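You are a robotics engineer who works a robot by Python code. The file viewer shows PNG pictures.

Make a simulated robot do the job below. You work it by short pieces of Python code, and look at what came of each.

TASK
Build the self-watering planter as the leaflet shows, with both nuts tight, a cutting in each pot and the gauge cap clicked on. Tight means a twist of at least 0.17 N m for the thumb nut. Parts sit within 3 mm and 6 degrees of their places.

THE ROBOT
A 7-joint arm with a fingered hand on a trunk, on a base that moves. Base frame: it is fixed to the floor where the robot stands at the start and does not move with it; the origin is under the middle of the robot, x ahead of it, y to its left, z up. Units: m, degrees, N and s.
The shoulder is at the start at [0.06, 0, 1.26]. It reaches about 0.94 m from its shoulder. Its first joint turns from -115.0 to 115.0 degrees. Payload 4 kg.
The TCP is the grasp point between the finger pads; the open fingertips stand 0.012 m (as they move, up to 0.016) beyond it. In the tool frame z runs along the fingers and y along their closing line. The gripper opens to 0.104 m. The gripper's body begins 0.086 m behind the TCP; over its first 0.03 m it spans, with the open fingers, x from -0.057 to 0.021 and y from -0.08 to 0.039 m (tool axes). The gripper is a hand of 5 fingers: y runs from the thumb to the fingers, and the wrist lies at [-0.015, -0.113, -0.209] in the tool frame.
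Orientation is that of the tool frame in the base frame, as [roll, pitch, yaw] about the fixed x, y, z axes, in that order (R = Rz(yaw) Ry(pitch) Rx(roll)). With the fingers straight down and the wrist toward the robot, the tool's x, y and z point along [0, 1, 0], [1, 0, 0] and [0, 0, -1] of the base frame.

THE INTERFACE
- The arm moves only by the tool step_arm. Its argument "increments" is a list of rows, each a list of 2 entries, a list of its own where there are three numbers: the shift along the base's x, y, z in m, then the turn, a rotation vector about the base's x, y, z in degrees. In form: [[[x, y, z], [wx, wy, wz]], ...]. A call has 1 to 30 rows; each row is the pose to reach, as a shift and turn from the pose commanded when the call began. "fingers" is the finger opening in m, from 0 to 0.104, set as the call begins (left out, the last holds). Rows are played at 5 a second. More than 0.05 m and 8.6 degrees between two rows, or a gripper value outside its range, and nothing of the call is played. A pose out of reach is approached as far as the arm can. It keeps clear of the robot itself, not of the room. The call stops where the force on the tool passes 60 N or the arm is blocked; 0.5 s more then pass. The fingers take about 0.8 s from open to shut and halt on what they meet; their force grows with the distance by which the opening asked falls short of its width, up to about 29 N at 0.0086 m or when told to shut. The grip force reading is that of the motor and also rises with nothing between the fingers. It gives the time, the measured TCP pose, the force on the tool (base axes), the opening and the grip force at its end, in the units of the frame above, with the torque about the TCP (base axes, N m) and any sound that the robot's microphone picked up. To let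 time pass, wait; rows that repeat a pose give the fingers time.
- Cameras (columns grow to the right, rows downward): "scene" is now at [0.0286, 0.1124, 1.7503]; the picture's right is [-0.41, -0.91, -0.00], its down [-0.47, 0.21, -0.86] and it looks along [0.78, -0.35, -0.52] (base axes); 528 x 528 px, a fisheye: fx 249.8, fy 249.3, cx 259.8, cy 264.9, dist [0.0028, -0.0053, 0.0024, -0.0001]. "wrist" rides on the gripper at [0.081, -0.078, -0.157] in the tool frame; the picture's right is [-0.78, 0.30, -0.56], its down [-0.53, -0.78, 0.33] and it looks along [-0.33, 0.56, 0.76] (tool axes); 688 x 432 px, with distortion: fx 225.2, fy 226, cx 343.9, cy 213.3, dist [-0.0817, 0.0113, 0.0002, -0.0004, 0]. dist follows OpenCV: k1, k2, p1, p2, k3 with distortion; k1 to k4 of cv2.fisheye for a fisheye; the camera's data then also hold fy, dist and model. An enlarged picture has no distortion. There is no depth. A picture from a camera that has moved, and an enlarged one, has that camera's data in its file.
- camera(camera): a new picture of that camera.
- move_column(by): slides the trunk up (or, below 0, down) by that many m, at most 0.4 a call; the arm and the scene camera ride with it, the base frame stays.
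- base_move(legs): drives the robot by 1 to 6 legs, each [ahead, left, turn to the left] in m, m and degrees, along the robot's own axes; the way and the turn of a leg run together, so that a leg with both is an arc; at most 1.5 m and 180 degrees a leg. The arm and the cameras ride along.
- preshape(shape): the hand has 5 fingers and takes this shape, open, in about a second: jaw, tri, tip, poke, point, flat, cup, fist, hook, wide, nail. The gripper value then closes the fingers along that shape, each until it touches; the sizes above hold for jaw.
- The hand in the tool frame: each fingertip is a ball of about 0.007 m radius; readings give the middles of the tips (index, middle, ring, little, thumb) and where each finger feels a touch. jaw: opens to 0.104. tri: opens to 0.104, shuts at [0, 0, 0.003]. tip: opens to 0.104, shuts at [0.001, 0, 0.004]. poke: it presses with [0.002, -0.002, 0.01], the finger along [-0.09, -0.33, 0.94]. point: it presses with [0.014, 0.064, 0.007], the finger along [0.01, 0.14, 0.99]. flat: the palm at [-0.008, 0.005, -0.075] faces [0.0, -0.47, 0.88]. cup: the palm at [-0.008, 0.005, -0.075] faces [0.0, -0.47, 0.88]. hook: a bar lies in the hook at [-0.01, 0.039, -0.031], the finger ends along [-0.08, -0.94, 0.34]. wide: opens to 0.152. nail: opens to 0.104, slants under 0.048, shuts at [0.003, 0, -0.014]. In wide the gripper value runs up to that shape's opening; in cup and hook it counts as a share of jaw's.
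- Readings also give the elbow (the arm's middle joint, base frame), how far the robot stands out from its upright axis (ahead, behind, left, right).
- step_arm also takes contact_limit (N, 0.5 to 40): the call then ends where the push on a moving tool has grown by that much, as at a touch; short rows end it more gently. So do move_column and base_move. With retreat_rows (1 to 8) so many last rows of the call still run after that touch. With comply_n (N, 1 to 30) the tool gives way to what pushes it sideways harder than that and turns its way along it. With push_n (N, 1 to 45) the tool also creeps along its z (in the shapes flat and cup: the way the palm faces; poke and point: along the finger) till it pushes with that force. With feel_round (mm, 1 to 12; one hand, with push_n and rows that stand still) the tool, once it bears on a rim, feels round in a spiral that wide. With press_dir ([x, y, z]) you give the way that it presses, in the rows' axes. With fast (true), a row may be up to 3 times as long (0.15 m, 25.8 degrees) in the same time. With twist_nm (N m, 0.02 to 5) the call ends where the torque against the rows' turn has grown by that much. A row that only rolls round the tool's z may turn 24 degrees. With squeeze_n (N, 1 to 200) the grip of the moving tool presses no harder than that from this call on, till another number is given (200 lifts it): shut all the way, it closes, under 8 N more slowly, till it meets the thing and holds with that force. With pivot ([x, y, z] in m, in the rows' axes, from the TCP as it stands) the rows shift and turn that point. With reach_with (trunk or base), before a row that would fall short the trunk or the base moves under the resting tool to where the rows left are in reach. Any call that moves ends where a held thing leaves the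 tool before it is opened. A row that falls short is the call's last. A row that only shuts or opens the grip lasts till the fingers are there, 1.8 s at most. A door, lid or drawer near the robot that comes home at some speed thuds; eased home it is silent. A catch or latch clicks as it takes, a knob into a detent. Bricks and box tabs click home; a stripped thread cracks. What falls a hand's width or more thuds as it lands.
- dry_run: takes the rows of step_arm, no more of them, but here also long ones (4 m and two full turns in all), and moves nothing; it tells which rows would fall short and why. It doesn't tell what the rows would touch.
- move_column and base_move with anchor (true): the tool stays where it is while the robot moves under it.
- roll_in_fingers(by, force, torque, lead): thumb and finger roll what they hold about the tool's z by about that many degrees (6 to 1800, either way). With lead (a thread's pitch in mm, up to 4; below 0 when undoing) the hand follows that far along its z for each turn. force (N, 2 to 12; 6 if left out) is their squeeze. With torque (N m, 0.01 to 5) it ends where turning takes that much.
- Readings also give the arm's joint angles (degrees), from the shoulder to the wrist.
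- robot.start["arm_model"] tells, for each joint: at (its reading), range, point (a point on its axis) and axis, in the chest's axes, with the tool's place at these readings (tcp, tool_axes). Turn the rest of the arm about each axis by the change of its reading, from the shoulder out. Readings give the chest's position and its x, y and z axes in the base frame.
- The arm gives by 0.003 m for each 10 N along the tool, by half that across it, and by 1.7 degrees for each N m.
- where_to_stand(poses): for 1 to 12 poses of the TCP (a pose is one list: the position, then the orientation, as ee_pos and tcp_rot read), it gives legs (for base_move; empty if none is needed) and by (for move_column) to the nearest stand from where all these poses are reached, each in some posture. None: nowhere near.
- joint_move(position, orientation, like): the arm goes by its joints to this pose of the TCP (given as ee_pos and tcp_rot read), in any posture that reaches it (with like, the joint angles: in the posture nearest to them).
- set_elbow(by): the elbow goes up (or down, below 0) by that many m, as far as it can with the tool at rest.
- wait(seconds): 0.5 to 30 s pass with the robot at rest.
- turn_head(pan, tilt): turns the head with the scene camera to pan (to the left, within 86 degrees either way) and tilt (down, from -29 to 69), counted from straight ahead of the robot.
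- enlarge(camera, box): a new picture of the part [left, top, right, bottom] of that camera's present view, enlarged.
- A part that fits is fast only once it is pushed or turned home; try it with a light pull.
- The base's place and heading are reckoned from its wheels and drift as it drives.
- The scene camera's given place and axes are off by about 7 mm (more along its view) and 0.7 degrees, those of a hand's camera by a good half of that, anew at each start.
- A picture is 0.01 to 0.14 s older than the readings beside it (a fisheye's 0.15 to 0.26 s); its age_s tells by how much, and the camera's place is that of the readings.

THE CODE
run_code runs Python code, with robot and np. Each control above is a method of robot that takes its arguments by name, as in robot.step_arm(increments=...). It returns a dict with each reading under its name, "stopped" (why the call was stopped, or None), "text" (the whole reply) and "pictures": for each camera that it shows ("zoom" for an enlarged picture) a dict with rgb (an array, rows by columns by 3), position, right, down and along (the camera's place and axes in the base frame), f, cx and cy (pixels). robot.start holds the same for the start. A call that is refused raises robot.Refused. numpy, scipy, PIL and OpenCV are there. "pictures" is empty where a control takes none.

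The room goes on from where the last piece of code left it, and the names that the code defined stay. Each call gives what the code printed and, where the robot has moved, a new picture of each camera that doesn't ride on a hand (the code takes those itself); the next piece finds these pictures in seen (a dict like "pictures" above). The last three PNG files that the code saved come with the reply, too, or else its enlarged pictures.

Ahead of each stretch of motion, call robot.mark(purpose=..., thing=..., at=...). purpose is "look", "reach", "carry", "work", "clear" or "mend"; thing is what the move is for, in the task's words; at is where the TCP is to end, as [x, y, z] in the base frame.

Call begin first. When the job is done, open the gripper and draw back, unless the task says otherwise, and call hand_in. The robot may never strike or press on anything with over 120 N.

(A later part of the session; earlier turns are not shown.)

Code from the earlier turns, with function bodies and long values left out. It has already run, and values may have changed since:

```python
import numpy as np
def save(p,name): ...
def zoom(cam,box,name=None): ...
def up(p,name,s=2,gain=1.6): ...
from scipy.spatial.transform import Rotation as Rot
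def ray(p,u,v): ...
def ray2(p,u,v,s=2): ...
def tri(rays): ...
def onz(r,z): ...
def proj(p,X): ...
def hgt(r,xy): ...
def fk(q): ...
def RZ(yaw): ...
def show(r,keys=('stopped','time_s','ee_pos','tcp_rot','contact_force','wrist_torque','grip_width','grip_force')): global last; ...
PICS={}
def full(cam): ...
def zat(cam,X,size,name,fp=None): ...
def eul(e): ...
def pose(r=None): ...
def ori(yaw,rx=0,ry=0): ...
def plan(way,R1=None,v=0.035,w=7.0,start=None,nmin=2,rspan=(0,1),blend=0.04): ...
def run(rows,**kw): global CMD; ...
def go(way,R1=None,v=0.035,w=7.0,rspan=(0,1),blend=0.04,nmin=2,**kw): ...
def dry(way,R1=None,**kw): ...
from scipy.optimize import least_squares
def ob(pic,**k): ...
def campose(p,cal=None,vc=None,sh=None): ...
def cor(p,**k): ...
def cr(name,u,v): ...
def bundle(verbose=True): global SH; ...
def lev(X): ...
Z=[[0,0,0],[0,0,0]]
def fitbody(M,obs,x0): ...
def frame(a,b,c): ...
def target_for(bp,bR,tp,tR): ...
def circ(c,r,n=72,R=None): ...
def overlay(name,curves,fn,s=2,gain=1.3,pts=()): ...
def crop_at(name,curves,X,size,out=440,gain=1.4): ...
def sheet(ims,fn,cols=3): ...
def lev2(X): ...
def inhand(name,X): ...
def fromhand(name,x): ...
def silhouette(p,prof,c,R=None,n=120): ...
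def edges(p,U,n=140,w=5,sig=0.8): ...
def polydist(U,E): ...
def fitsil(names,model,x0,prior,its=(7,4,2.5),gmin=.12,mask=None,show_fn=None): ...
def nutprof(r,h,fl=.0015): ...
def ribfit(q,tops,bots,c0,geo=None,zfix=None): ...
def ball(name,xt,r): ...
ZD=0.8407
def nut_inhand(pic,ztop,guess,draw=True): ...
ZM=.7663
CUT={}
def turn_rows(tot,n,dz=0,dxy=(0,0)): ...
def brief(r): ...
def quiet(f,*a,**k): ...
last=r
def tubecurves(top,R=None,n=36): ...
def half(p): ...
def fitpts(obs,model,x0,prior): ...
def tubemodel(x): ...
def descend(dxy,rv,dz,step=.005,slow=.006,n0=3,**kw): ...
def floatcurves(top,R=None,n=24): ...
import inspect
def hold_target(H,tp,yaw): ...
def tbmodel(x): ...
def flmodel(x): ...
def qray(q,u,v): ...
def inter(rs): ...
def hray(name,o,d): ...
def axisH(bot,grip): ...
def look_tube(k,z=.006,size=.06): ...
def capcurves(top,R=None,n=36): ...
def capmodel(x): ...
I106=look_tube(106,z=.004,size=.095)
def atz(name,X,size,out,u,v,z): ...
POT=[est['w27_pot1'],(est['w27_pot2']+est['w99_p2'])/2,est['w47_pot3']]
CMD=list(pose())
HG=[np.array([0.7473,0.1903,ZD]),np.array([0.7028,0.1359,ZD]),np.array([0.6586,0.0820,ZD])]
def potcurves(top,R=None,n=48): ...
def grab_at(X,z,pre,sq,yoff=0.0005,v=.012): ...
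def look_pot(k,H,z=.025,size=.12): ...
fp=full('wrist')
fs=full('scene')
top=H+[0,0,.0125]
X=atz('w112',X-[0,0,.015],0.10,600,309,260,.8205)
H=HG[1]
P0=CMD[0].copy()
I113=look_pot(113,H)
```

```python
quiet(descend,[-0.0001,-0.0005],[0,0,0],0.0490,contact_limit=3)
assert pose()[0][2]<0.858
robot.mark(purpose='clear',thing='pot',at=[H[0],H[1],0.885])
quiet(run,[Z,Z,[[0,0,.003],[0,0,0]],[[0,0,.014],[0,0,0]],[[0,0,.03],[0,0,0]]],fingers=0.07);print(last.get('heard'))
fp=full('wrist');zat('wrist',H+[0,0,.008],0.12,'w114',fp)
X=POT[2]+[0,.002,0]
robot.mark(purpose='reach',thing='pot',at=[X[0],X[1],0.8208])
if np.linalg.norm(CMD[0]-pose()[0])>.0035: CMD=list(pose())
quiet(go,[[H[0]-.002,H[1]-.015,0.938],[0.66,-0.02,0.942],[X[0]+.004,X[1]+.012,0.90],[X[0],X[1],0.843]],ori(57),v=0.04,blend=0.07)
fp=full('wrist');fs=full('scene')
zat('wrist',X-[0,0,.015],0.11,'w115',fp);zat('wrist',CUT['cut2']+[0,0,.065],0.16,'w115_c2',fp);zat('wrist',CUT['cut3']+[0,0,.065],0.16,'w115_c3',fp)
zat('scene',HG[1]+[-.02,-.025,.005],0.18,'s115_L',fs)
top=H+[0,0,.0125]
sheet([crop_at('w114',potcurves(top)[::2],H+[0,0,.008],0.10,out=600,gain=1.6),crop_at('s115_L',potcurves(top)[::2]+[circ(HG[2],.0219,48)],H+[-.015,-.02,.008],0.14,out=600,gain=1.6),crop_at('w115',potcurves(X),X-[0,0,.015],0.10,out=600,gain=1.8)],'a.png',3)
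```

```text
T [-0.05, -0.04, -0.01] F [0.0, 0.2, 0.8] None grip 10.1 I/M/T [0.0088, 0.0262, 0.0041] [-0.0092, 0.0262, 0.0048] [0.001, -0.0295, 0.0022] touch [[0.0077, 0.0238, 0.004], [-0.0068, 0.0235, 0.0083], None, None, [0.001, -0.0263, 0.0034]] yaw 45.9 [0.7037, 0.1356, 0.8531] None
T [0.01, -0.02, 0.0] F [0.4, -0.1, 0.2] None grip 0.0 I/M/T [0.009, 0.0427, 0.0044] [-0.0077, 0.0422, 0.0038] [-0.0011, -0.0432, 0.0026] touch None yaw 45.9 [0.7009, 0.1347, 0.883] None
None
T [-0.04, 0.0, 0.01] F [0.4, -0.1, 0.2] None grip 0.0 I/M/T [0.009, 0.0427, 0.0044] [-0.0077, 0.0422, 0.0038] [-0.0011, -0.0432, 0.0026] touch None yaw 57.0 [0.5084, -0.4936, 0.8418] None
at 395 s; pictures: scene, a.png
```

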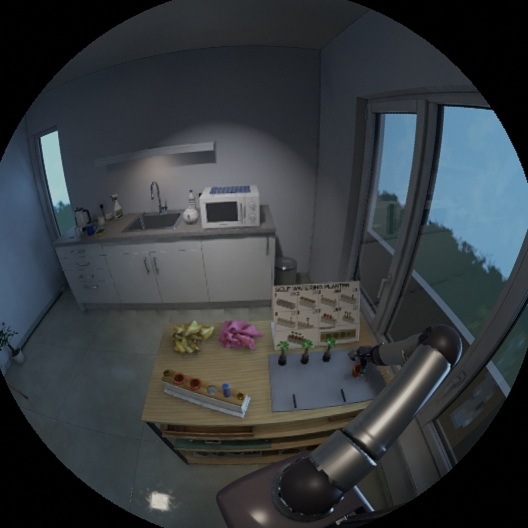

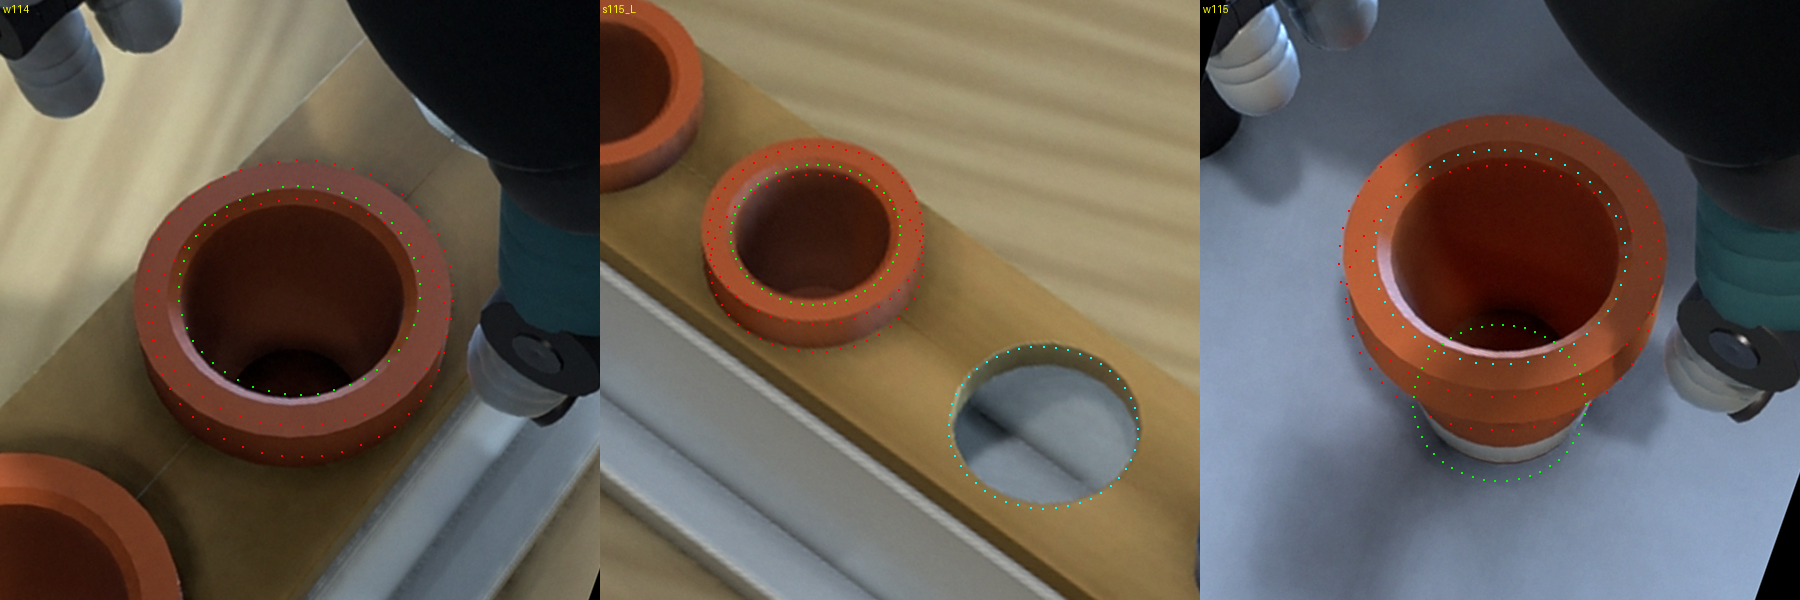

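```python
X=atz('w115',X-[0,0,.015],0.10,600,305,251,.8205);print(X);POT[2]=X
grab_at(X,0.8205,0.064,10);print(last['grip_width'])
assert 0.040<last['grip_width']<0.05 and last['touch'][0] and last['touch'][1] and last['touch'][4]
H=HG[2]
robot.mark(purpose='carry',thing='pot',at=[H[0],H[1],0.854])
P0=CMD[0].copy()
quiet(go,[P0+[0.003,0.01,.10],[0.635,-0.06,0.972],[H[0],H[1]-.002,0.975],[H[0]+.0005,H[1]+.0005,0.903]],ori(78),v=0.04,blend=0.06,rspan=(.1,.85))
I116=look_pot(116,H)
```

```text
[ 0.5071 -0.493   0.8205]
T [-0.03, -0.02, 0.01] F [-0.1, 0.0, 0.8] None grip 0.1 I/M/T [0.0094, 0.0387, 0.0039] [-0.0089, 0.0387, 0.004] [-0.0002, -0.0394, 0.0024] touch None yaw 57.0 [0.5054, -0.4932, 0.8213] None
T [-0.02, -0.01, -0.01] F [0.1, -0.4, 0.3] [0.13, -0.1, 0.02] grip 9.8 I/M/T [0.0086, 0.0278, 0.004] [-0.0096, 0.0285, 0.0039] [0.0001, -0.0306, 0.0026] touch [[0.0071, 0.0233, 0.0044], [-0.0071, 0.0237, 0.0044], None, None, [-0.001, -0.0251, 0.0035]] yaw 57.0 [0.5056, -0.493, 0.8211] None
0.0443
T [0.01, 0.0, -0.03] F [-0.7, -0.2, -0.1] None grip 9.8 I/M/T [0.0091, 0.0272, 0.0037] [-0.0082, 0.0281, 0.0038] [0.0001, -0.0306, 0.0026] touch [[0.0062, 0.0226, 0.0046], [-0.0085, 0.0238, 0.0037], None, None, [-0.0014, -0.0258, 0.0036]] yaw 78.2 [0.6598, 0.0807, 0.9043] None
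at 404 s; pictures: scene, a.png
```

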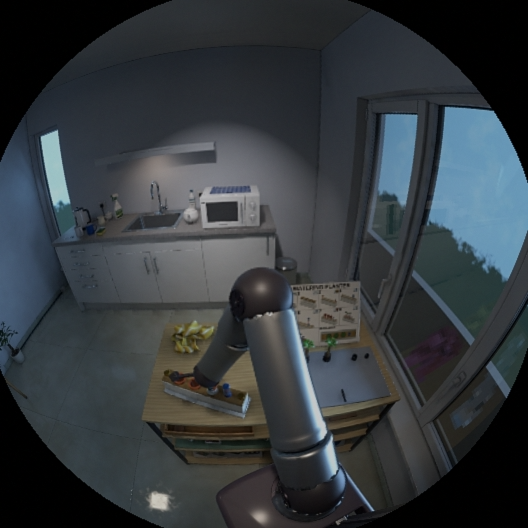

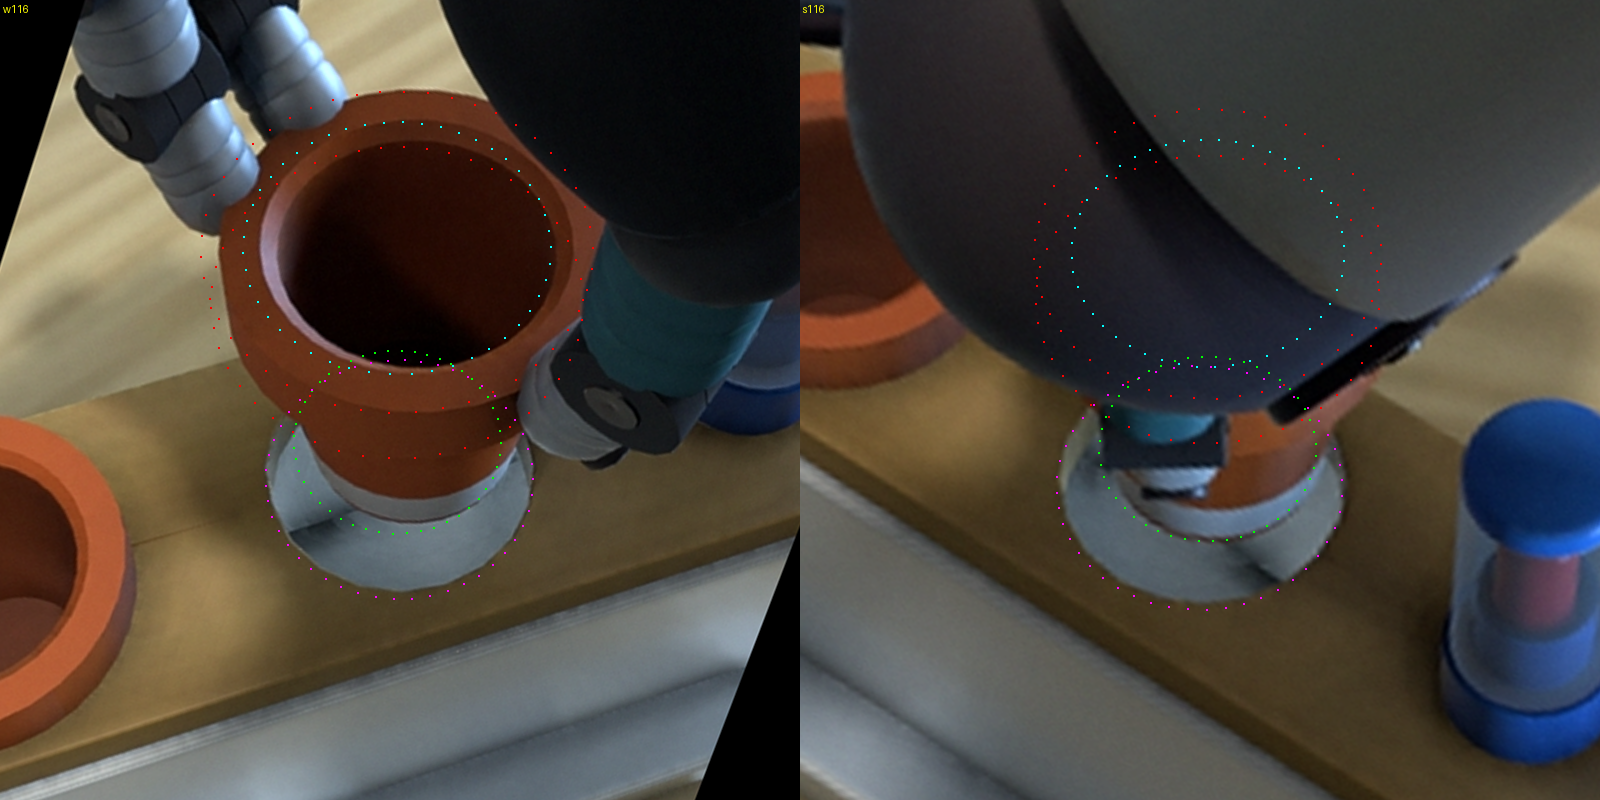

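```python
quiet(descend,[0.0012,0.0018],[0,0,0],0.0490,contact_limit=3)
assert pose()[0][2]<0.858
robot.mark(purpose='clear',thing='pot',at=[H[0],H[1],0.885])
quiet(run,[Z,Z,[[0,0,.003],[0,0,0]],[[0,0,.014],[0,0,0]],[[0,0,.03],[0,0,0]],[[0,0,.04],[0,0,0]]],fingers=0.068);print(last.get('heard'))
fp=full('wrist');zat('wrist',H+[0,0,.008],0.12,'w117',fp)
top=H+[0,0,.0125]
sheet([crop_at('w117',potcurves(top)[::2],H+[0,0,.008],0.12,out=700,gain=1.6)],'a.png',1)
print([n for n in PICS if 'cut' in n or '_c' in n])
def cutcurves(b,R=None,n=24):
    R=R or Rot.identity()
    return [np.vstack([circ(b+R.apply([0,0,h]),r,n,R) for r,h in ((.015,.0397),(.006,.0917))]),circ(b+R.apply([0,0,.112]),.031,48,R)]
ims=[crop_at(n,cutcurves(CUT[k]),CUT[k]+[0,0,.065],0.15,out=600,gain=1.8) for n,k in(('w107_c1','cut1'),('w112_c1','cut1'),('w112_c2','cut2'),('w115_c2','cut2'),('w115_c3','cut3'),('w47_cut3','cut3'))]
sheet(ims,'b.png',3)
```

```text
T [-0.02, -0.02, 0.0] F [0.6, 1.0, 1.7] None grip 10.2 I/M/T [0.0091, 0.0272, 0.0037] [-0.0085, 0.0278, 0.0036] [0.0001, -0.0306, 0.0026] touch [[0.0068, 0.0224, 0.004], [-0.0074, 0.0232, 0.0039], None, None, [-0.0005, -0.0264, 0.0024]] yaw 78.2 [0.6598, 0.0839, 0.8543] stopped in row 14: the force on the tool changed by as much as was asked; the commanded pose now lies on the row's line, as far along as the tool got
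T [0.02, -0.01, 0.0] F [-0.2, -0.2, 0.5] None grip 0.0 I/M/T [0.0091, 0.0413, 0.004] [-0.0087, 0.041, 0.0043] [0.0004, -0.0425, 0.0031] touch None yaw 78.1 [0.6616, 0.0839, 0.8957] None
None
['s1_c', 'w2_c', 'w4_cut3', 'w4_cap', 's5_c', 'w9_cut1', 'w27_cut2', 'w47_cap', 'w47_cut3', 'w107_c1', 'w112_c2', 'w112_c1', 'w115_c2', 'w115_c3']
at 411 s; pictures: scene, a.png, b.png
```

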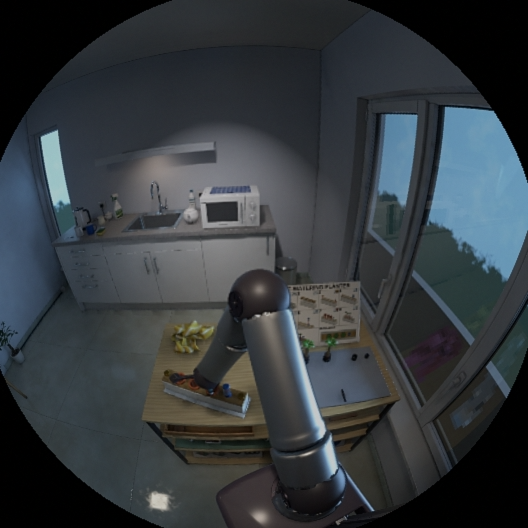

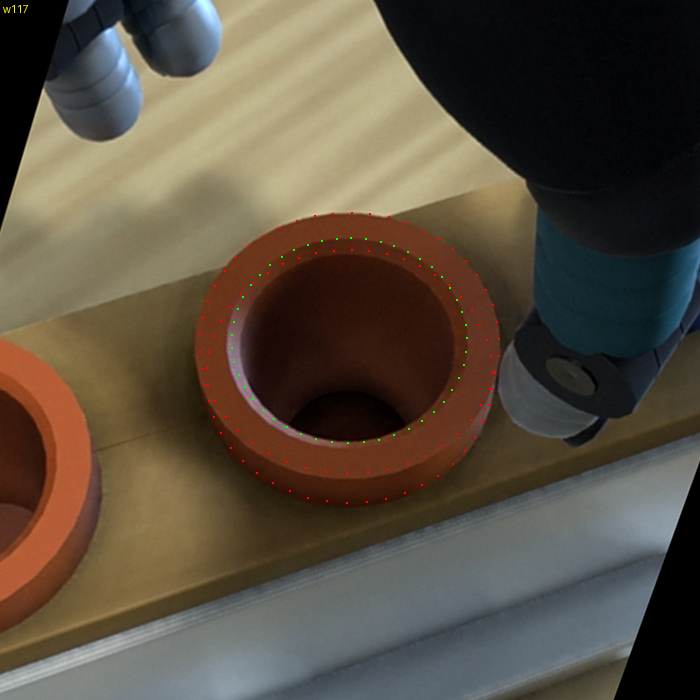

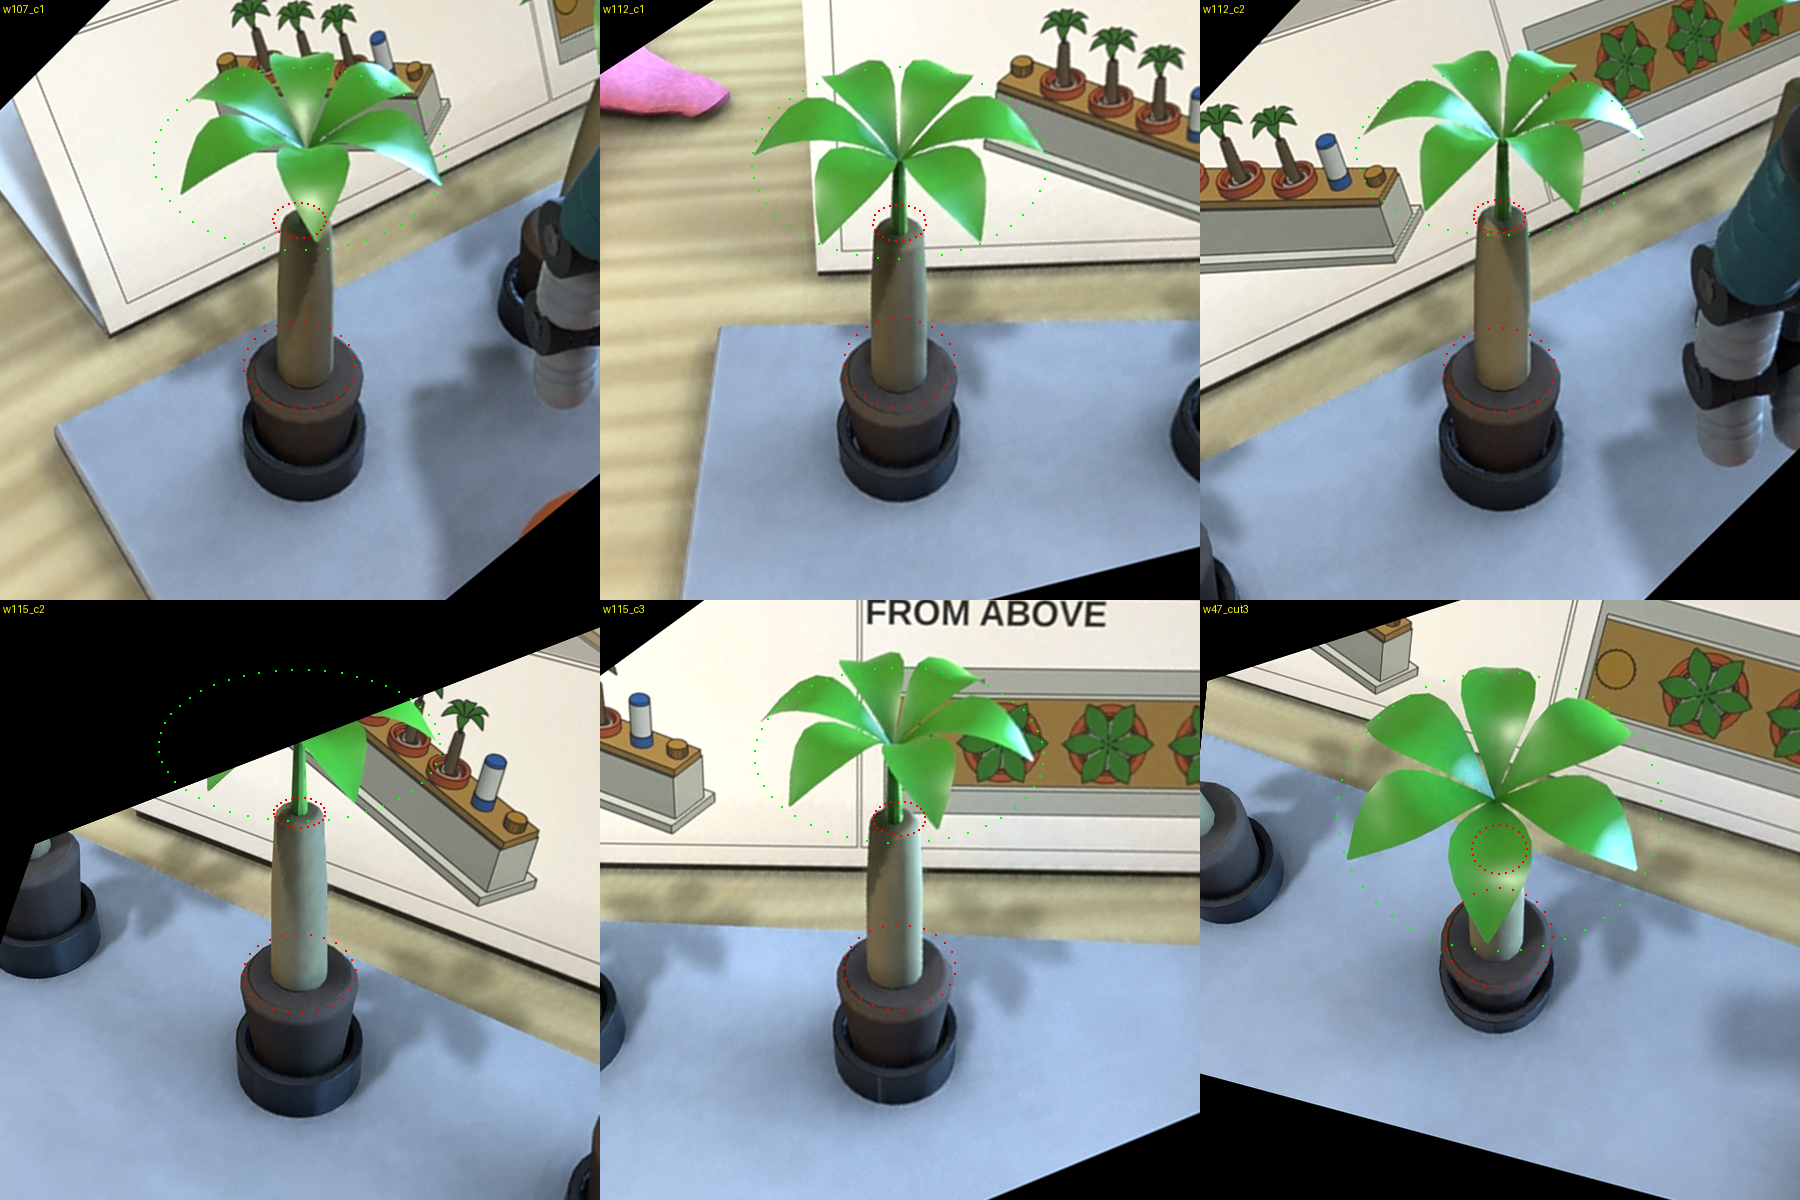

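```python
am=robot.start['arm_model'];print(am)
print(last['text'])
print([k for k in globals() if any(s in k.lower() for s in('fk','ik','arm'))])
```

```text
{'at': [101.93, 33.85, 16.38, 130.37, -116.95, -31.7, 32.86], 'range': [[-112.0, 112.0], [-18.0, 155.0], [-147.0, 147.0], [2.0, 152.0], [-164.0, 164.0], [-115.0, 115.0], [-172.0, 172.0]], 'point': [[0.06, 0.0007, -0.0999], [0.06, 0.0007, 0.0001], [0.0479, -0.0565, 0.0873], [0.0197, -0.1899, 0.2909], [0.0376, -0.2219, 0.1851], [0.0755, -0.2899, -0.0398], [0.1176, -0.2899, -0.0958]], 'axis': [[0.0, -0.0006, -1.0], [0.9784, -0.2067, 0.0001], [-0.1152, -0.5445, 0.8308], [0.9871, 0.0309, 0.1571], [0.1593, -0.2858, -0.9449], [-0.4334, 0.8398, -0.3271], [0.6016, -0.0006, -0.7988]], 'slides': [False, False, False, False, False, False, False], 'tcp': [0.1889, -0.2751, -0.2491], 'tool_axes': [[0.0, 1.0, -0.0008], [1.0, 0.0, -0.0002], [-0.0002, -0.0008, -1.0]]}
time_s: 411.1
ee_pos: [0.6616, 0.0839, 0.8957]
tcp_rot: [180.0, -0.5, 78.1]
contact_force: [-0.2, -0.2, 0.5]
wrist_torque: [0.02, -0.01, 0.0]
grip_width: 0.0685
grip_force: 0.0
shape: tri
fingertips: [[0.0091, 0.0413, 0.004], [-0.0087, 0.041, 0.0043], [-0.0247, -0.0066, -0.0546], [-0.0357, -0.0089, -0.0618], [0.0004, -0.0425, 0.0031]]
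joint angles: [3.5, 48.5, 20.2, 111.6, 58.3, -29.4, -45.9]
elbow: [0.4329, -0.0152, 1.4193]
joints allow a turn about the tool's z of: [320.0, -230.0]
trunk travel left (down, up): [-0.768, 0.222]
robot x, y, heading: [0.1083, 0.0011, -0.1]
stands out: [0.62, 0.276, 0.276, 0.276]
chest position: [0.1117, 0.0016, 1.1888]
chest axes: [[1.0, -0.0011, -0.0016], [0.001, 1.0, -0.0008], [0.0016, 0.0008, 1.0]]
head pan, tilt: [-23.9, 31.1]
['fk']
at 411 s; pictures: none, as the robot has not moved
```

```python
def onx(name,o,d,x):
    o,d=hray(name,o,d);return np.round((o+d*(x-o[0])/d[0])*1000,1)
for nm,uv,x in(('iDIP',(818,210),.018),('iPIP',(918,100),.019),('tIP',(805,452),.011)):
    print(nm,onx('w92',*cr('w92',*uv),x))
for nm,uv,x in(('iDIP',(105,132),.018),('tIP',(612,416),.011)):
    print(nm,onx('w113',*qray(I113[0].q,*uv),x))
for nm,uv,x in(('lPIP',(685,240),-.052),('lDIP',(555,242),-.047),('tIP',(240,355),-.011)):
    print(nm,onx('s113',*qray(I113[1].q,*uv),x))
for nm,uv,x in(('lPIP',(668,148),-.052),('lDIP',(570,140),-.047)):
    print(nm,onx('s106',*qray(I106[1].q,*uv),x))
q=np.array(last['joint angles']);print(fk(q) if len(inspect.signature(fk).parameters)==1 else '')
```

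```text
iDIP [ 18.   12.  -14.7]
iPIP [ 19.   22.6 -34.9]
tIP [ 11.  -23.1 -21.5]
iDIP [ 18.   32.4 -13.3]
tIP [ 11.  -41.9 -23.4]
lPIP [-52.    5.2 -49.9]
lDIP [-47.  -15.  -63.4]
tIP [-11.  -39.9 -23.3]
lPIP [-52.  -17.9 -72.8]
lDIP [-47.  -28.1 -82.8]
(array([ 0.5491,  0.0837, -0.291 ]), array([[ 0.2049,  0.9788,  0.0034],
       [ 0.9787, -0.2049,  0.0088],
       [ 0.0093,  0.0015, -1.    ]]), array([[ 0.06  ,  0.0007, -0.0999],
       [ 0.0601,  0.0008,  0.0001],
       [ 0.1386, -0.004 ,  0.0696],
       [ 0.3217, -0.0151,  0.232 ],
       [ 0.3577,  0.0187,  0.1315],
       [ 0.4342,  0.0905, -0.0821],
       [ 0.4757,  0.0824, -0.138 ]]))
at 411 s; pictures: none, as the robot has not moved
```

```python
def side(a,t):
    a,t=np.radians([a,t]);z=np.array([np.cos(t)*np.cos(a),np.cos(t)*np.sin(a),-np.sin(t)]);x=np.array([np.sin(t)*np.cos(a),np.sin(t)*np.sin(a),np.cos(t)])
    return Rot.from_matrix(np.array([x,np.cross(z,x),z]).T)
def handS(w):
    h=w/2+.0072;S=[];N=[]
    def chain(nm,pts):
        for (a,ra),(b,rb) in zip(pts[:-1],pts[1:]):
            for s in np.linspace(0,1,6): S.append([*(np.array(a)*(1-s)+np.array(b)*s),ra*(1-s)+rb*s]);N.append(nm)
    chain('index',[((.009,h,.004),.0078),((.009,h+.005,-.014),.009),((.010,h*.75+.016,-.035),.0105),((.012,.028,-.08),.012)])
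    chain('middle',[((-.009,h,.004),.0078),((-.009,h+.005,-.015),.009),((-.009,h*.75+.017,-.038),.0105),((-.008,.028,-.085),.012)])
    chain('thumb',[((0,-h,.003),.0085),((0,-h-.012,-.022),.012),((0,-.036-.4*h,-.055),.018),((0,-.048,-.09),.024)])
    chain('ring',[((-.025,-.006,-.06),.008),((-.026,.006,-.046),.009),((-.028,.03,-.045),.011),((-.029,.028,-.087),.012)])
    chain('little',[((-.037,-.007,-.066),.008),((-.041,.006,-.052),.009),((-.046,.026,-.054),.011),((-.046,.026,-.09),.012)])
    for x in(-.04,-.018,.004): chain('palm',[((x,.022,-.095),.018),((x,-.06,-.11),.02)])
    chain('wrist',[((-.015,-.06,-.138),.042),((-.015,-.113,-.209),.052)])
    chain('cam',[((.081,-.078,-.157),.028),((0.02,-.085,-.17),.015)])
    return np.array(S),N
def dcyl(P,c,r,z0,z1):
    dr=np.linalg.norm(P[:,:2]-np.array(c)[:2],axis=1)-r;dz=np.maximum(z0-P[:,2],P[:,2]-z1)
    return np.where((dr>0)|(dz>0),np.hypot(np.maximum(dr,0),np.maximum(dz,0)),np.maximum(dr,dz))
LEAF=np.array([[r*np.cos(f),r*np.sin(f),h] for r,h in((0.002,.113),(.008,.122),(.015,.128),(.021,.126),(.027,.118),(.031,.109)) for f in np.radians(np.arange(0,360,10))])
def dleaf(P,b): return np.linalg.norm(P[:,None,:]-(LEAF+b)[None],axis=2).min(1)
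uT=np.array([np.cos(np.radians(50.7)),np.sin(np.radians(50.7))]);vT=np.array([-uT[1],uT[0]]);cT=np.array([0.6875,0.1152])
def dbox(P):
    q=np.c_[np.abs((P[:,:2]-cT)@uT)-.175,np.abs((P[:,:2]-cT)@vT)-.036,P[:,2]-ZD];return np.linalg.norm(np.maximum(q,0),axis=1)+np.minimum(q.max(1),0)
lA,lB=np.array([0.81,-0.25]),np.array([0.655,-0.64]);lu=(lB-lA)/np.linalg.norm(lB-lA);ln=np.array([lu[1],-lu[0]]);ln*=-np.sign(ln[0])
def dleaflet(P):
    s=(P[:,:2]-lA)@lu;n=(P[:,:2]-lA)@ln;return np.sqrt(np.maximum(n,0)**2+np.maximum(-s-.02,0)**2+np.maximum(P[:,2]-1.08,0)**2)
def clear(p,R,w,cuts,own=None,extra=None):
    S,N=handS(w);P=p+R.apply(S[:,:3]);r=S[:,3]
    if extra is not None: P=np.vstack([P,extra[:,:3]]);r=np.r_[r,extra[:,3]];N=N+['arm']*len(extra)
    D={'table':P[:,2]-ZM,'trough':dbox(P),'gauge':dcyl(P,[.6207,.0337],.0137,.84,.902),'nutR':dcyl(P,[.589,-.0065],.012,.84,.8575),'nutL':dcyl(P,[.786,.235],.012,.84,.8575),'leaflet':dleaflet(P)}
    for i,h in enumerate(HG): D['pot%d'%(i+1)]=dcyl(P,h,.026,.84,.853)
    for i,b in enumerate(cuts): D['leaf%d'%i]=dleaf(P,b);D['trunk%d'%i]=np.minimum(dcyl(P,b,.007,b[2],b[2]+.11),dcyl(P,b,.015,b[2],b[2]+.04))
    if own is not None: D['ownleaf']=dleaf(P,own)
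    out=sorted([(round(float((d-r).min())*1000,1),k,N[int((d-r).argmin())]) for k,d in D.items()]);return out
RNG=np.array(am['range'],float)
def ik(p,R,qi,ch=None):
    ch=np.array(last['chest position']) if ch is None else ch
    def f(q):
        t,M,_=fk(q);return np.r_[(t+ch-p)*1000,(Rot.from_matrix(M)*R.inv()).as_rotvec(degrees=True)*3,(q-qi)*.004,np.maximum(0,np.abs(q-RNG.mean(1))-(RNG[:,1]-RNG[:,0])/2+15)*.03]
    s=least_squares(f,np.clip(qi,RNG[:,0]+.1,RNG[:,1]-.1),bounds=(RNG[:,0],RNG[:,1]));return s.x,np.linalg.norm(s.fun[:6])
ZB=0.803;hG=0.076
B=[np.array([h[0],h[1],ZB]) for h in HG]
qn=np.array(last['joint angles'])
for i in range(3):
    print('pot',i+1)
    for a in(-39,-20,0,20,110,130):
        for t in(30,40,50):
            p=B[i]+[0,0,hG];R=side(a,t);c=clear(p,R,.032,B[:i],B[i]);q,e=ik(p,R,qn)
            print(a,t,c[:3],np.round(q),round(e,1))
```

```text
pot 1
-39 30 [(2.1, 'ownleaf', 'index'), (8.4, 'pot1', 'middle'), (18.8, 'pot2', 'middle')] [ -33.   94.   18.   32.  108. -102.   26.] 0.0
-39 40 [(-2.0, 'ownleaf', 'index'), (8.7, 'pot1', 'middle'), (19.0, 'pot2', 'middle')] [ -29.   91.   25.   35.  107. -101.   21.] 0.0
-39 50 [(-5.4, 'ownleaf', 'index'), (9.4, 'pot1', 'middle'), (19.5, 'pot2', 'middle')] [ -25.   89.   31.   35.  109. -101.   14.] 0.0
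-20 30 [(2.2, 'ownleaf', 'index'), (8.4, 'pot1', 'middle'), (18.6, 'pot2', 'middle')] [-27.  84.  24.  60.  90. -91.  34.] 0.0
-20 40 [(-2.1, 'ownleaf', 'index'), (8.7, 'pot1', 'middle'), (19.3, 'pot2', 'middle')] [-24.  81.  26.  60.  96. -88.  25.] 0.0
-20 50 [(-5.4, 'ownleaf', 'index'), (9.4, 'pot1', 'middle'), (19.4, 'pot2', 'middle')] [-22.  79.  29.  59. 101. -87.  15.] 0.0
0 30 [(2.2, 'ownleaf', 'index'), (6.8, 'pot2', 'little'), (8.4, 'pot1', 'middle')] [-21.  77.  24.  80.  72. -80.  40.] 0.0
0 40 [(-2.1, 'ownleaf', 'index'), (8.7, 'pot1', 'middle'), (17.5, 'pot2', 'little')] [-20.  74.  24.  79.  80. -75.  28.] 0.0
0 50 [(-5.4, 'ownleaf', 'index'), (9.4, 'pot1', 'middle'), (21.7, 'trough', 'middle')] [-19.  72.  25.  77.  89. -72.  15.] 0.0
20 30 [(2.2, 'ownleaf', 'index'), (2.2, 'pot2', 'little'), (8.4, 'pot1', 'middle')] [ -7.  77.  32.  94.  43. -78.  39.] 0.0
20 40 [(-2.1, 'ownleaf', 'index'), (8.7, 'pot1', 'middle'), (14.5, 'pot2', 'little')] [ -9.  72.  29.  93.  55. -69.  29.] 0.0
20 50 [(-5.4, 'ownleaf', 'index'), (9.4, 'pot1', 'middle'), (21.7, 'trough', 'middle')] [-12.  68.  27.  90.  69. -62.  15.] 0.0
110 30 [(2.2, 'ownleaf', 'index'), (8.4, 'pot1', 'middle'), (20.7, 'trough', 'middle')] [ 24.  84.  36.  69.  53.  40. -64.] 0.0
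110 40 [(-2.1, 'ownleaf', 'index'), (8.7, 'pot1', 'middle'), (21.0, 'trough', 'middle')] [ 23.  79.  35.  74.  52.  31. -66.] 0.0
110 50 [(-5.4, 'ownleaf', 'index'), (9.4, 'pot1', 'middle'), (21.7, 'trough', 'middle')] [ 21.  75.  35.  78.  50.  22. -67.] 0.0
130 30 [(2.2, 'ownleaf', 'index'), (8.4, 'pot1', 'middle'), (19.5, 'nutL', 'middle')] [ 12.  90.  25.  44.  45.  67. -53.] 0.0
130 40 [(-2.1, 'ownleaf', 'index'), (8.7, 'pot1', 'middle'), (20.1, 'nutL', 'middle')] [ 12.  83.  24.  53.  43.  58. -58.] 0.0
130 50 [(-5.4, 'ownleaf', 'index'), (9.4, 'pot1', 'middle'), (20.9, 'nutL', 'middle')] [ 12.  77.  24.  61.  41.  48. -62.] 0.0
pot 2
-39 30 [(2.1, 'ownleaf', 'index'), (4.2, 'leaf0', 'thumb'), (8.4, 'pot2', 'middle')] [-25.  84.  23.  59. 104. -98.  41.] 0.0
-39 40 [(-2.0, 'ownleaf', 'index'), (-1.6, 'leaf0', 'thumb'), (8.7, 'pot2', 'middle')] [-22.  80.  24.  61. 109. -95.  34.] 0.0
-39 50 [(-6.7, 'leaf0', 'thumb'), (-5.4, 'ownleaf', 'index'), (9.4, 'pot2', 'middle')] [-19.  78.  27.  61. 113. -92.  25.] 0.0
-20 30 [(2.2, 'ownleaf', 'index'), (8.4, 'pot2', 'middle'), (18.1, 'leaf0', 'thumb')] [-24.  77.  20.  78.  92. -86.  45.] 0.0
-20 40 [(-2.1, 'ownleaf', 'index'), (8.7, 'pot2', 'middle'), (13.6, 'leaf0', 'thumb')] [-22.  73.  21.  79.  97. -82.  35.] 0.0
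-20 50 [(-5.4, 'ownleaf', 'index'), (8.7, 'leaf0', 'thumb'), (9.4, 'pot2', 'middle')] [-19.  71.  23.  78. 103. -79.  24.] 0.0
0 30 [(2.2, 'ownleaf', 'index'), (6.7, 'pot3', 'little'), (8.4, 'pot2', 'middle')] [-16.  74.  24.  94.  68. -82.  49.] 0.0
0 40 [(-2.1, 'ownleaf', 'index'), (8.7, 'pot2', 'middle'), (17.4, 'pot3', 'little')] [-16.  69.  23.  94.  76. -74.  38.] 0.0
0 50 [(-5.4, 'ownleaf', 'index'), (9.4, 'pot2', 'middle'), (21.6, 'pot3', 'middle')] [-15.  66.  23.  92.  85. -69.  24.] 0.0
20 30 [(2.2, 'ownleaf', 'index'), (2.2, 'pot3', 'little'), (8.4, 'pot2', 'middle')] [  1.  77.  33. 106.  35. -84.  43.] 0.0
20 40 [(-2.1, 'ownleaf', 'index'), (8.7, 'pot2', 'middle'), (14.5, 'pot3', 'little')] [ -1.  70.  31. 106.  47. -74.  35.] 0.0
20 50 [(-5.4, 'ownleaf', 'index'), (9.4, 'pot2', 'middle'), (21.7, 'trough', 'middle')] [ -5.  65.  28. 104.  60. -64.  24.] 0.0
110 30 [(2.2, 'ownleaf', 'index'), (8.4, 'pot2', 'middle'), (20.5, 'leaf0', 'index')] [ 33.  82.  36.  79.  52.  41. -69.] 0.0
110 40 [(-2.1, 'ownleaf', 'index'), (8.7, 'pot2', 'middle'), (17.8, 'leaf0', 'index')] [ 33.  77.  36.  84.  51.  31. -72.] 0.0
110 50 [(-5.4, 'ownleaf', 'index'), (9.4, 'pot2', 'middle'), (14.2, 'leaf0', 'index')] [ 32.  73.  38.  88.  48.  21. -73.] 0.0
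130 30 [(2.2, 'ownleaf', 'index'), (8.4, 'pot2', 'middle'), (11.4, 'leaf0', 'index')] [ 21.  85.  26.  58.  42.  66. -60.] 0.0
130 40 [(-2.1, 'ownleaf', 'index'), (7.4, 'leaf0', 'index'), (8.7, 'pot2', 'middle')] [ 21.  79.  25.  66.  41.  56. -65.] 0.0
130 50 [(-5.4, 'ownleaf', 'index'), (3.8, 'leaf0', 'index'), (9.4, 'pot2', 'middle')] [ 21.  73.  26.  73.  40.  46. -70.] 0.0
pot 3
-39 30 [(2.1, 'ownleaf', 'index'), (4.0, 'leaf1', 'thumb'), (8.4, 'pot3', 'middle')] [-24.  76.  16.  77. 108. -90.  50.] 0.0
-39 40 [(-2.0, 'ownleaf', 'index'), (-1.9, 'leaf1', 'thumb'), (8.7, 'pot3', 'middle')] [-20.  73.  19.  79. 112. -86.  41.] 0.0
-39 50 [(-6.9, 'leaf1', 'thumb'), (-5.4, 'ownleaf', 'index'), (8.7, 'gauge', 'index')] [-16.  70.  21.  79. 116. -83.  32.] 0.0
-20 30 [(1.9, 'gauge', 'index'), (2.2, 'ownleaf', 'index'), (8.4, 'pot3', 'middle')] [-22.  72.  17.  93.  91. -82.  55.] 0.0
-20 40 [(-2.1, 'ownleaf', 'index'), (2.9, 'gauge', 'index'), (8.7, 'pot3', 'middle')] [-20.  68.  18.  94.  96. -77.  44.] 0.0
-20 50 [(-5.4, 'ownleaf', 'index'), (2.7, 'gauge', 'middle'), (8.3, 'leaf1', 'thumb')] [-16.  65.  20.  93. 101. -73.  32.] 0.0
0 30 [(-10.3, 'gauge', 'middle'), (2.2, 'ownleaf', 'index'), (8.4, 'pot3', 'middle')] [-10.  73.  25. 107.  61. -86.  57.] 0.0
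0 40 [(-10.0, 'gauge', 'middle'), (-2.1, 'ownleaf', 'index'), (8.7, 'pot3', 'middle')] [-10.  67.  23. 107.  69. -76.  47.] 0.0
0 50 [(-8.8, 'gauge', 'middle'), (-5.4, 'ownleaf', 'index'), (9.4, 'pot3', 'middle')] [-11.  63.  22. 106.  79. -68.  34.] 0.0
20 30 [(-22.1, 'gauge', 'ring'), (2.2, 'ownleaf', 'index'), (8.4, 'pot3', 'middle')] [ 12.  79.  34. 116.  26. -91.  45.] 0.0
20 40 [(-22.3, 'gauge', 'ring'), (-2.1, 'ownleaf', 'index'), (8.7, 'pot3', 'middle')] [  8.  71.  32. 117.  38. -80.  39.] 0.0
20 50 [(-17.5, 'gauge', 'ring'), (-5.4, 'ownleaf', 'index'), (9.4, 'pot3', 'middle')] [  4.  64.  30. 115.  51. -68.  30.] 0.0
110 30 [(-17.7, 'gauge', 'thumb'), (2.2, 'ownleaf', 'index'), (8.4, 'pot3', 'middle')] [ 42.  80.  34.  86.  50.  44. -73.] 0.0
110 40 [(-14.1, 'gauge', 'thumb'), (-2.1, 'ownleaf', 'index'), (8.7, 'pot3', 'middle')] [ 42.  75.  35.  91.  49.  34. -77.] 0.0
110 50 [(-9.7, 'gauge', 'thumb'), (-5.4, 'ownleaf', 'index'), (9.4, 'pot3', 'middle')] [ 42.  72.  38.  96.  47.  22. -79.] 0.0
130 30 [(-1.0, 'gauge', 'thumb'), (2.2, 'ownleaf', 'index'), (8.4, 'pot3', 'middle')] [ 29.  81.  25.  68.  40.  66. -66.] 0.0
130 40 [(-2.8, 'gauge', 'thumb'), (-2.1, 'ownleaf', 'index'), (6.9, 'leaf1', 'index')] [ 30.  76.  25.  75.  39.  57. -71.] 0.0
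130 50 [(-5.4, 'ownleaf', 'index'), (-4.2, 'gauge', 'thumb'), (3.3, 'leaf1', 'index')] [ 30.  70.  26.  82.  39.  46. -76.] 0.0
at 411 s; pictures: none, as the robot has not moved
```

```python
CB=[CUT['cut1']+[-.001,.0005,0],CUT['cut2'].copy(),CUT['cut3']+[0,.001,0]]
def sweep(b,a,t,h,others,wo=.030,lift=.058,back=.055):
    R=side(a,t);p=b+[0,0,h];f=np.array([np.cos(np.radians(a)),np.sin(np.radians(a)),0]);best={}
    L=[(p+[0,0,z],.006,b+[0,0,z]) for z in np.linspace(0,lift,7)]+[(p-f*s,wo,b) for s in np.linspace(0,back,7)]
    for pp,w,own in L:
        for d,k,n in clear(pp,R,w,others,own):
            if d<best.get(k,(99,))[0]: best[k]=(d,k,n)
    return sorted(best.values())
for i in range(3):
    print('pot',i+1)
    for a in ((-25,-15,-5),(-28,-20,-12),(-38,-33,-29,-25))[i]:
        for t in(20,27):
            q,e=ik(B[i]+[0,0,.073],side(a,t),qn);print(a,t,sweep(B[i],a,t,.073,B[:i])[:4],np.round(q),round(e,1))
for i in range(3):
    print('cut',i+1)
    for a in (-40,-25,-10,5):
        t=25;q,e=ik(CB[i]+[0,0,.073],side(a,t),qn);print(a,t,sweep(CB[i],a,t,.073,CB[i+1:],lift=.03)[:4],np.round(q),round(e,1))
```

```text
pot 1
-25 20 [(5.4, 'pot1', 'middle'), (5.8, 'ownleaf', 'index'), (14.6, 'trough', 'little'), (15.5, 'pot2', 'middle')] [-29.  91.  24.  51.  87. -98.  40.] 0.0
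-25 27 [(1.8, 'ownleaf', 'index'), (5.4, 'pot1', 'middle'), (16.1, 'pot2', 'middle'), (17.7, 'trough', 'middle')] [-28.  88.  25.  53.  91. -95.  35.] 0.0
-15 20 [(5.4, 'pot1', 'middle'), (5.8, 'ownleaf', 'index'), (7.5, 'trough', 'little'), (8.3, 'pot2', 'ring')] [-28.  86.  22.  63.  81. -92.  44.] 0.0
-15 27 [(1.8, 'ownleaf', 'index'), (5.4, 'pot1', 'middle'), (12.8, 'pot2', 'middle'), (14.7, 'trough', 'little')] [-27.  83.  23.  65.  85. -89.  39.] 0.0
-5 20 [(0.9, 'trough', 'little'), (1.9, 'pot2', 'ring'), (5.4, 'pot1', 'middle'), (5.8, 'ownleaf', 'index')] [-24.  83.  23.  74.  71. -88.  48.] 0.0
-5 27 [(1.8, 'ownleaf', 'index'), (5.4, 'pot1', 'middle'), (7.7, 'pot2', 'little'), (9.3, 'trough', 'little')] [-24.  80.  23.  75.  76. -84.  42.] 0.0
pot 2
-28 20 [(5.4, 'pot2', 'middle'), (5.6, 'ownleaf', 'index'), (15.2, 'leaf0', 'thumb'), (15.4, 'trough', 'ring')] [-27.  84.  19.  68.  94. -95.  51.] 0.0
-28 27 [(1.8, 'ownleaf', 'index'), (5.4, 'pot2', 'middle'), (14.4, 'leaf0', 'thumb'), (16.2, 'pot3', 'middle')] [-26.  81.  20.  70.  97. -92.  46.] 0.0
-20 20 [(5.4, 'pot2', 'middle'), (5.6, 'ownleaf', 'index'), (11.1, 'trough', 'little'), (12.3, 'pot3', 'ring')] [-26.  82.  19.  76.  87. -92.  54.] 0.0
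-20 27 [(1.7, 'ownleaf', 'index'), (5.4, 'pot2', 'middle'), (14.2, 'pot3', 'middle'), (17.7, 'trough', 'middle')] [-25.  78.  19.  78.  90. -88.  48.] 0.0
-12 20 [(5.3, 'trough', 'little'), (5.4, 'pot2', 'middle'), (5.7, 'ownleaf', 'index'), (5.7, 'pot3', 'ring')] [-24.  80.  20.  83.  78. -90.  57.] 0.0
-12 27 [(1.6, 'ownleaf', 'index'), (5.4, 'pot2', 'middle'), (11.1, 'pot3', 'ring'), (12.9, 'trough', 'little')] [-23.  77.  20.  85.  82. -85.  50.] 0.0
pot 3
-38 20 [(5.4, 'pot3', 'middle'), (5.6, 'ownleaf', 'index'), (8.3, 'leaf1', 'thumb'), (12.9, 'gauge', 'index')] [-27.  81.  15.  75. 104. -94.  58.] 0.0
-38 27 [(1.8, 'ownleaf', 'index'), (5.4, 'pot3', 'middle'), (6.8, 'leaf1', 'thumb'), (12.2, 'gauge', 'index')] [-25.  78.  16.  77. 107. -91.  53.] 0.0
-33 20 [(5.4, 'pot3', 'middle'), (5.8, 'ownleaf', 'index'), (10.8, 'gauge', 'index'), (11.6, 'leaf1', 'thumb')] [-27.  80.  14.  79. 101. -92.  60.] 0.0
-33 27 [(1.6, 'ownleaf', 'index'), (5.4, 'pot3', 'middle'), (10.1, 'gauge', 'index'), (10.5, 'leaf1', 'thumb')] [-25.  77.  15.  81. 103. -88.  54.] 0.0
-29 20 [(5.4, 'pot3', 'middle'), (5.6, 'ownleaf', 'index'), (8.8, 'gauge', 'index'), (14.1, 'leaf1', 'thumb')] [-26.  79.  14.  83.  97. -90.  61.] 0.0
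-29 27 [(1.7, 'ownleaf', 'index'), (5.4, 'pot3', 'middle'), (8.0, 'gauge', 'index'), (13.3, 'leaf1', 'thumb')] [-25.  76.  15.  85.  99. -86.  55.] 0.0
-25 20 [(5.4, 'pot3', 'middle'), (5.8, 'ownleaf', 'index'), (6.6, 'gauge', 'index'), (14.6, 'trough', 'little')] [-26.  78.  15.  86.  93. -89.  63.] 0.0
-25 27 [(1.8, 'ownleaf', 'index'), (5.4, 'pot3', 'middle'), (5.7, 'gauge', 'index'), (15.4, 'leaf1', 'thumb')] [-24.  75.  16.  88.  95. -85.  56.] 0.0
cut 1
-40 25 [(-24.9, 'gauge', 'wrist'), (1.2, 'nutR', 'wrist'), (2.7, 'ownleaf', 'index'), (10.3, 'trough', 'wrist')] [ 12.  82.  11.  77.  74. -74.  50.] 0.0
-25 25 [(3.0, 'ownleaf', 'index'), (15.7, 'nutR', 'wrist'), (24.8, 'trough', 'wrist'), (34.2, 'gauge', 'wrist')] [ 23.  81.  17.  87.  49. -75.  53.] 0.0
-10 25 [(2.7, 'ownleaf', 'index'), (26.0, 'leaf0', 'index'), (43.1, 'table', 'little'), (47.7, 'trunk0', 'index')] [ 37.  83.  24.  94.  23. -74.  49.] 0.0
5 25 [(3.0, 'ownleaf', 'index'), (16.3, 'leaf0', 'index'), (37.7, 'trunk0', 'middle'), (43.1, 'table', 'little')] [ 51.  85.  30.  96.  -2. -67.  43.] 0.0
cut 2
-40 25 [(2.7, 'ownleaf', 'index'), (43.1, 'table', 'little'), (43.5, 'leaf0', 'index'), (43.6, 'nutR', 'wrist')] [ 25.  81.  11.  81.  62. -71.  52.] 0.0
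-25 25 [(3.0, 'ownleaf', 'index'), (35.2, 'leaf0', 'index'), (43.1, 'table', 'little'), (57.1, 'trunk0', 'index')] [ 38.  81.  19.  89.  35. -72.  52.] 0.0
-10 25 [(2.7, 'ownleaf', 'index'), (26.3, 'leaf0', 'index'), (43.1, 'table', 'little'), (48.1, 'trunk0', 'index')] [ 53.  83.  26.  94.   9. -69.  47.] 0.0
5 25 [(3.0, 'ownleaf', 'index'), (17.0, 'leaf0', 'index'), (38.4, 'trunk0', 'middle'), (43.1, 'table', 'little')] [ 67.  86.  32.  93. -15. -57.  42.] 0.0
cut 3
-40 25 [(2.7, 'ownleaf', 'index'), (43.1, 'table', 'little'), (63.9, 'leaflet', 'thumb')] [ 39.  82.  13.  81.  49. -67.  51.] 0.0
-25 25 [(3.0, 'ownleaf', 'index'), (43.1, 'table', 'little'), (67.3, 'leaflet', 'index')] [ 53.  82.  21.  87.  22. -66.  49.] 0.0
-10 25 [(2.7, 'ownleaf', 'index'), (43.1, 'table', 'little'), (62.4, 'leaflet', 'index')] [ 67.  85.  28.  88.  -3. -59.  45.] 0.0
5 25 [(3.0, 'ownleaf', 'index'), (43.1, 'table', 'little'), (57.6, 'leaflet', 'index')] [ 82.  91.  39.  85. -29. -42.  40.] 0.0
at 411 s; pictures: none, as the robot has not moved
```

```python
TT=22
def fwd(a): return np.array([np.cos(np.radians(a)),np.sin(np.radians(a)),0])
def check(rows,w,cuts,held=None,start=None,q=None):
    p0,R0=start or CMD;q=np.array(last['joint angles']) if q is None else q;best={};ch=np.array(last['chest position']);Q=[]
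    prev=(np.zeros(3),np.zeros(3))
    for k,(d,v) in enumerate(rows):
        for s in(.5,1):
            dd=prev[0]*(1-s)+np.array(d)*s;vv=prev[1]*(1-s)+np.array(v)*s
            p=p0+dd;R=Rot.from_rotvec(vv,degrees=True)*R0
            if s==1: q,e=ik(p,R,q);Q.append(q);assert e<1,(k,e)
            pts=fk(q)[2]+ch;ex=[[*(pts[3]*(1-f)+pts[5]*f),.06] for f in np.linspace(0,.85,6)]
            if held is not None:
                b=p+R.apply(held);ex+=[[*(b+[0,0,.013]),.016],[*(b+[0,0,.028]),.016],[*(b+[0,0,.118]),.031]]
            for dist,kk,n in clear(p,R,w,cuts,None,np.array(ex)):
                if dist<best.get(kk,(999,))[0]: best[kk]=(dist,kk,n,k)
        prev=(np.array(d),np.array(v))
    print(len(rows),'rows',sorted(best.values())[:6]);print(np.round(Q[::max(1,len(Q)//5)]+[Q[-1]]))
if np.linalg.norm(CMD[0]-pose()[0])>.003: CMD=list(pose())
a=-15;G=CB[0]+[0,0,.073];pre=G-fwd(a)*.05
way=[[0.662,0.07,0.97],[0.66,-0.12,0.975],pre-fwd(a)*.02+[0,0.01,.06],pre]
rows=plan(way,side(a,TT),v=.035,w=6.5,rspan=(.08,.85),blend=.06)
check(rows,.05,CB);print(robot.dry_run(increments=rows)['text'])
```

```text
28 rows [(20.5, 'leaf0', 'index', 24), (31.4, 'pot3', 'thumb', 0), (32.5, 'gauge', 'thumb', 2), (38.2, 'pot2', 'index', 0), (38.9, 'trunk0', 'index', 27), (39.6, 'table', 'little', 27)]
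[[  4.  49.  20. 112.  58. -29. -46.]
 [  9.  40.  23. 117.  57. -31. -37.]
 [ 24.  43.  29. 126.  35. -52.   0.]
 [ 33.  55.  28. 126.  27. -73.  27.]
 [ 38.  73.  29. 114.  27. -88.  49.]
 [ 38.  84.  26. 102.  24. -87.  54.]
 [ 38.  85.  25. 100.  24. -86.  54.]]
every row is in reach
fingertips at the last pose, as now bent (base frame): [[0.671, -0.277, 0.847], [0.665, -0.275, 0.83], [0.619, -0.213, 0.838], [0.609, -0.208, 0.83], [0.689, -0.196, 0.839]]
at 411 s; pictures: scene
```

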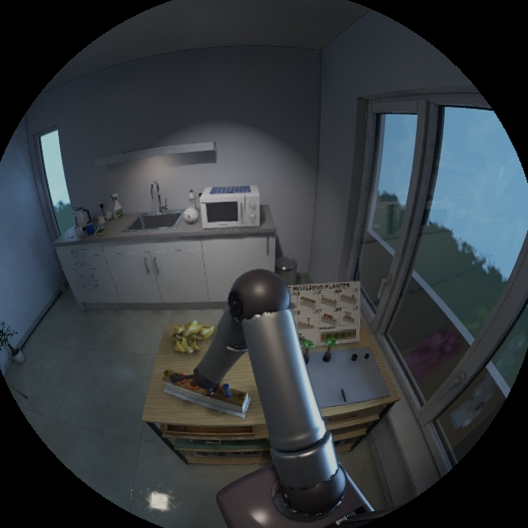

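```python
robot.mark(purpose='reach',thing='cutting',at=[float(x) for x in G])
quiet(run,rows,fingers=0.036);print(last['joint angles'],last['tcp_rot'],(CMD[0]-pose()[0])*1000)
def look_cut(k,b,size=.16,z=.07):
    fs=full('scene');fp=full('wrist')
    zat('wrist',b+[0,0,z],0.17,'w%d'%k,fp); zat('scene',b+[0,0,z],0.18,'s%d'%k,fs)
    I=[crop_at(n%k,cutcurves(b),b+[0,0,z],size,out=800,gain=1.7) for n in('w%d','s%d')]
    sheet(I,'a.png',2);return I
I118=look_cut(118,CB[0])
```

```text
T [0.01, 0.01, -0.01] F [-0.4, -0.5, 0.3] None grip 0.1 I/M/T [0.0089, 0.0247, 0.0044] [-0.0085, 0.025, 0.0036] [0.0005, -0.0261, 0.0033] touch None yaw -15.3 [0.6745, -0.2366, 0.8409] None
[37.1, 84.2, 25.1, 100.5, 25.0, -85.6, 54.3] [-179.8, -67.7, -15.3] [ 0.0744  1.6936 -1.6   ]
at 418 s; pictures: scene, a.png
```

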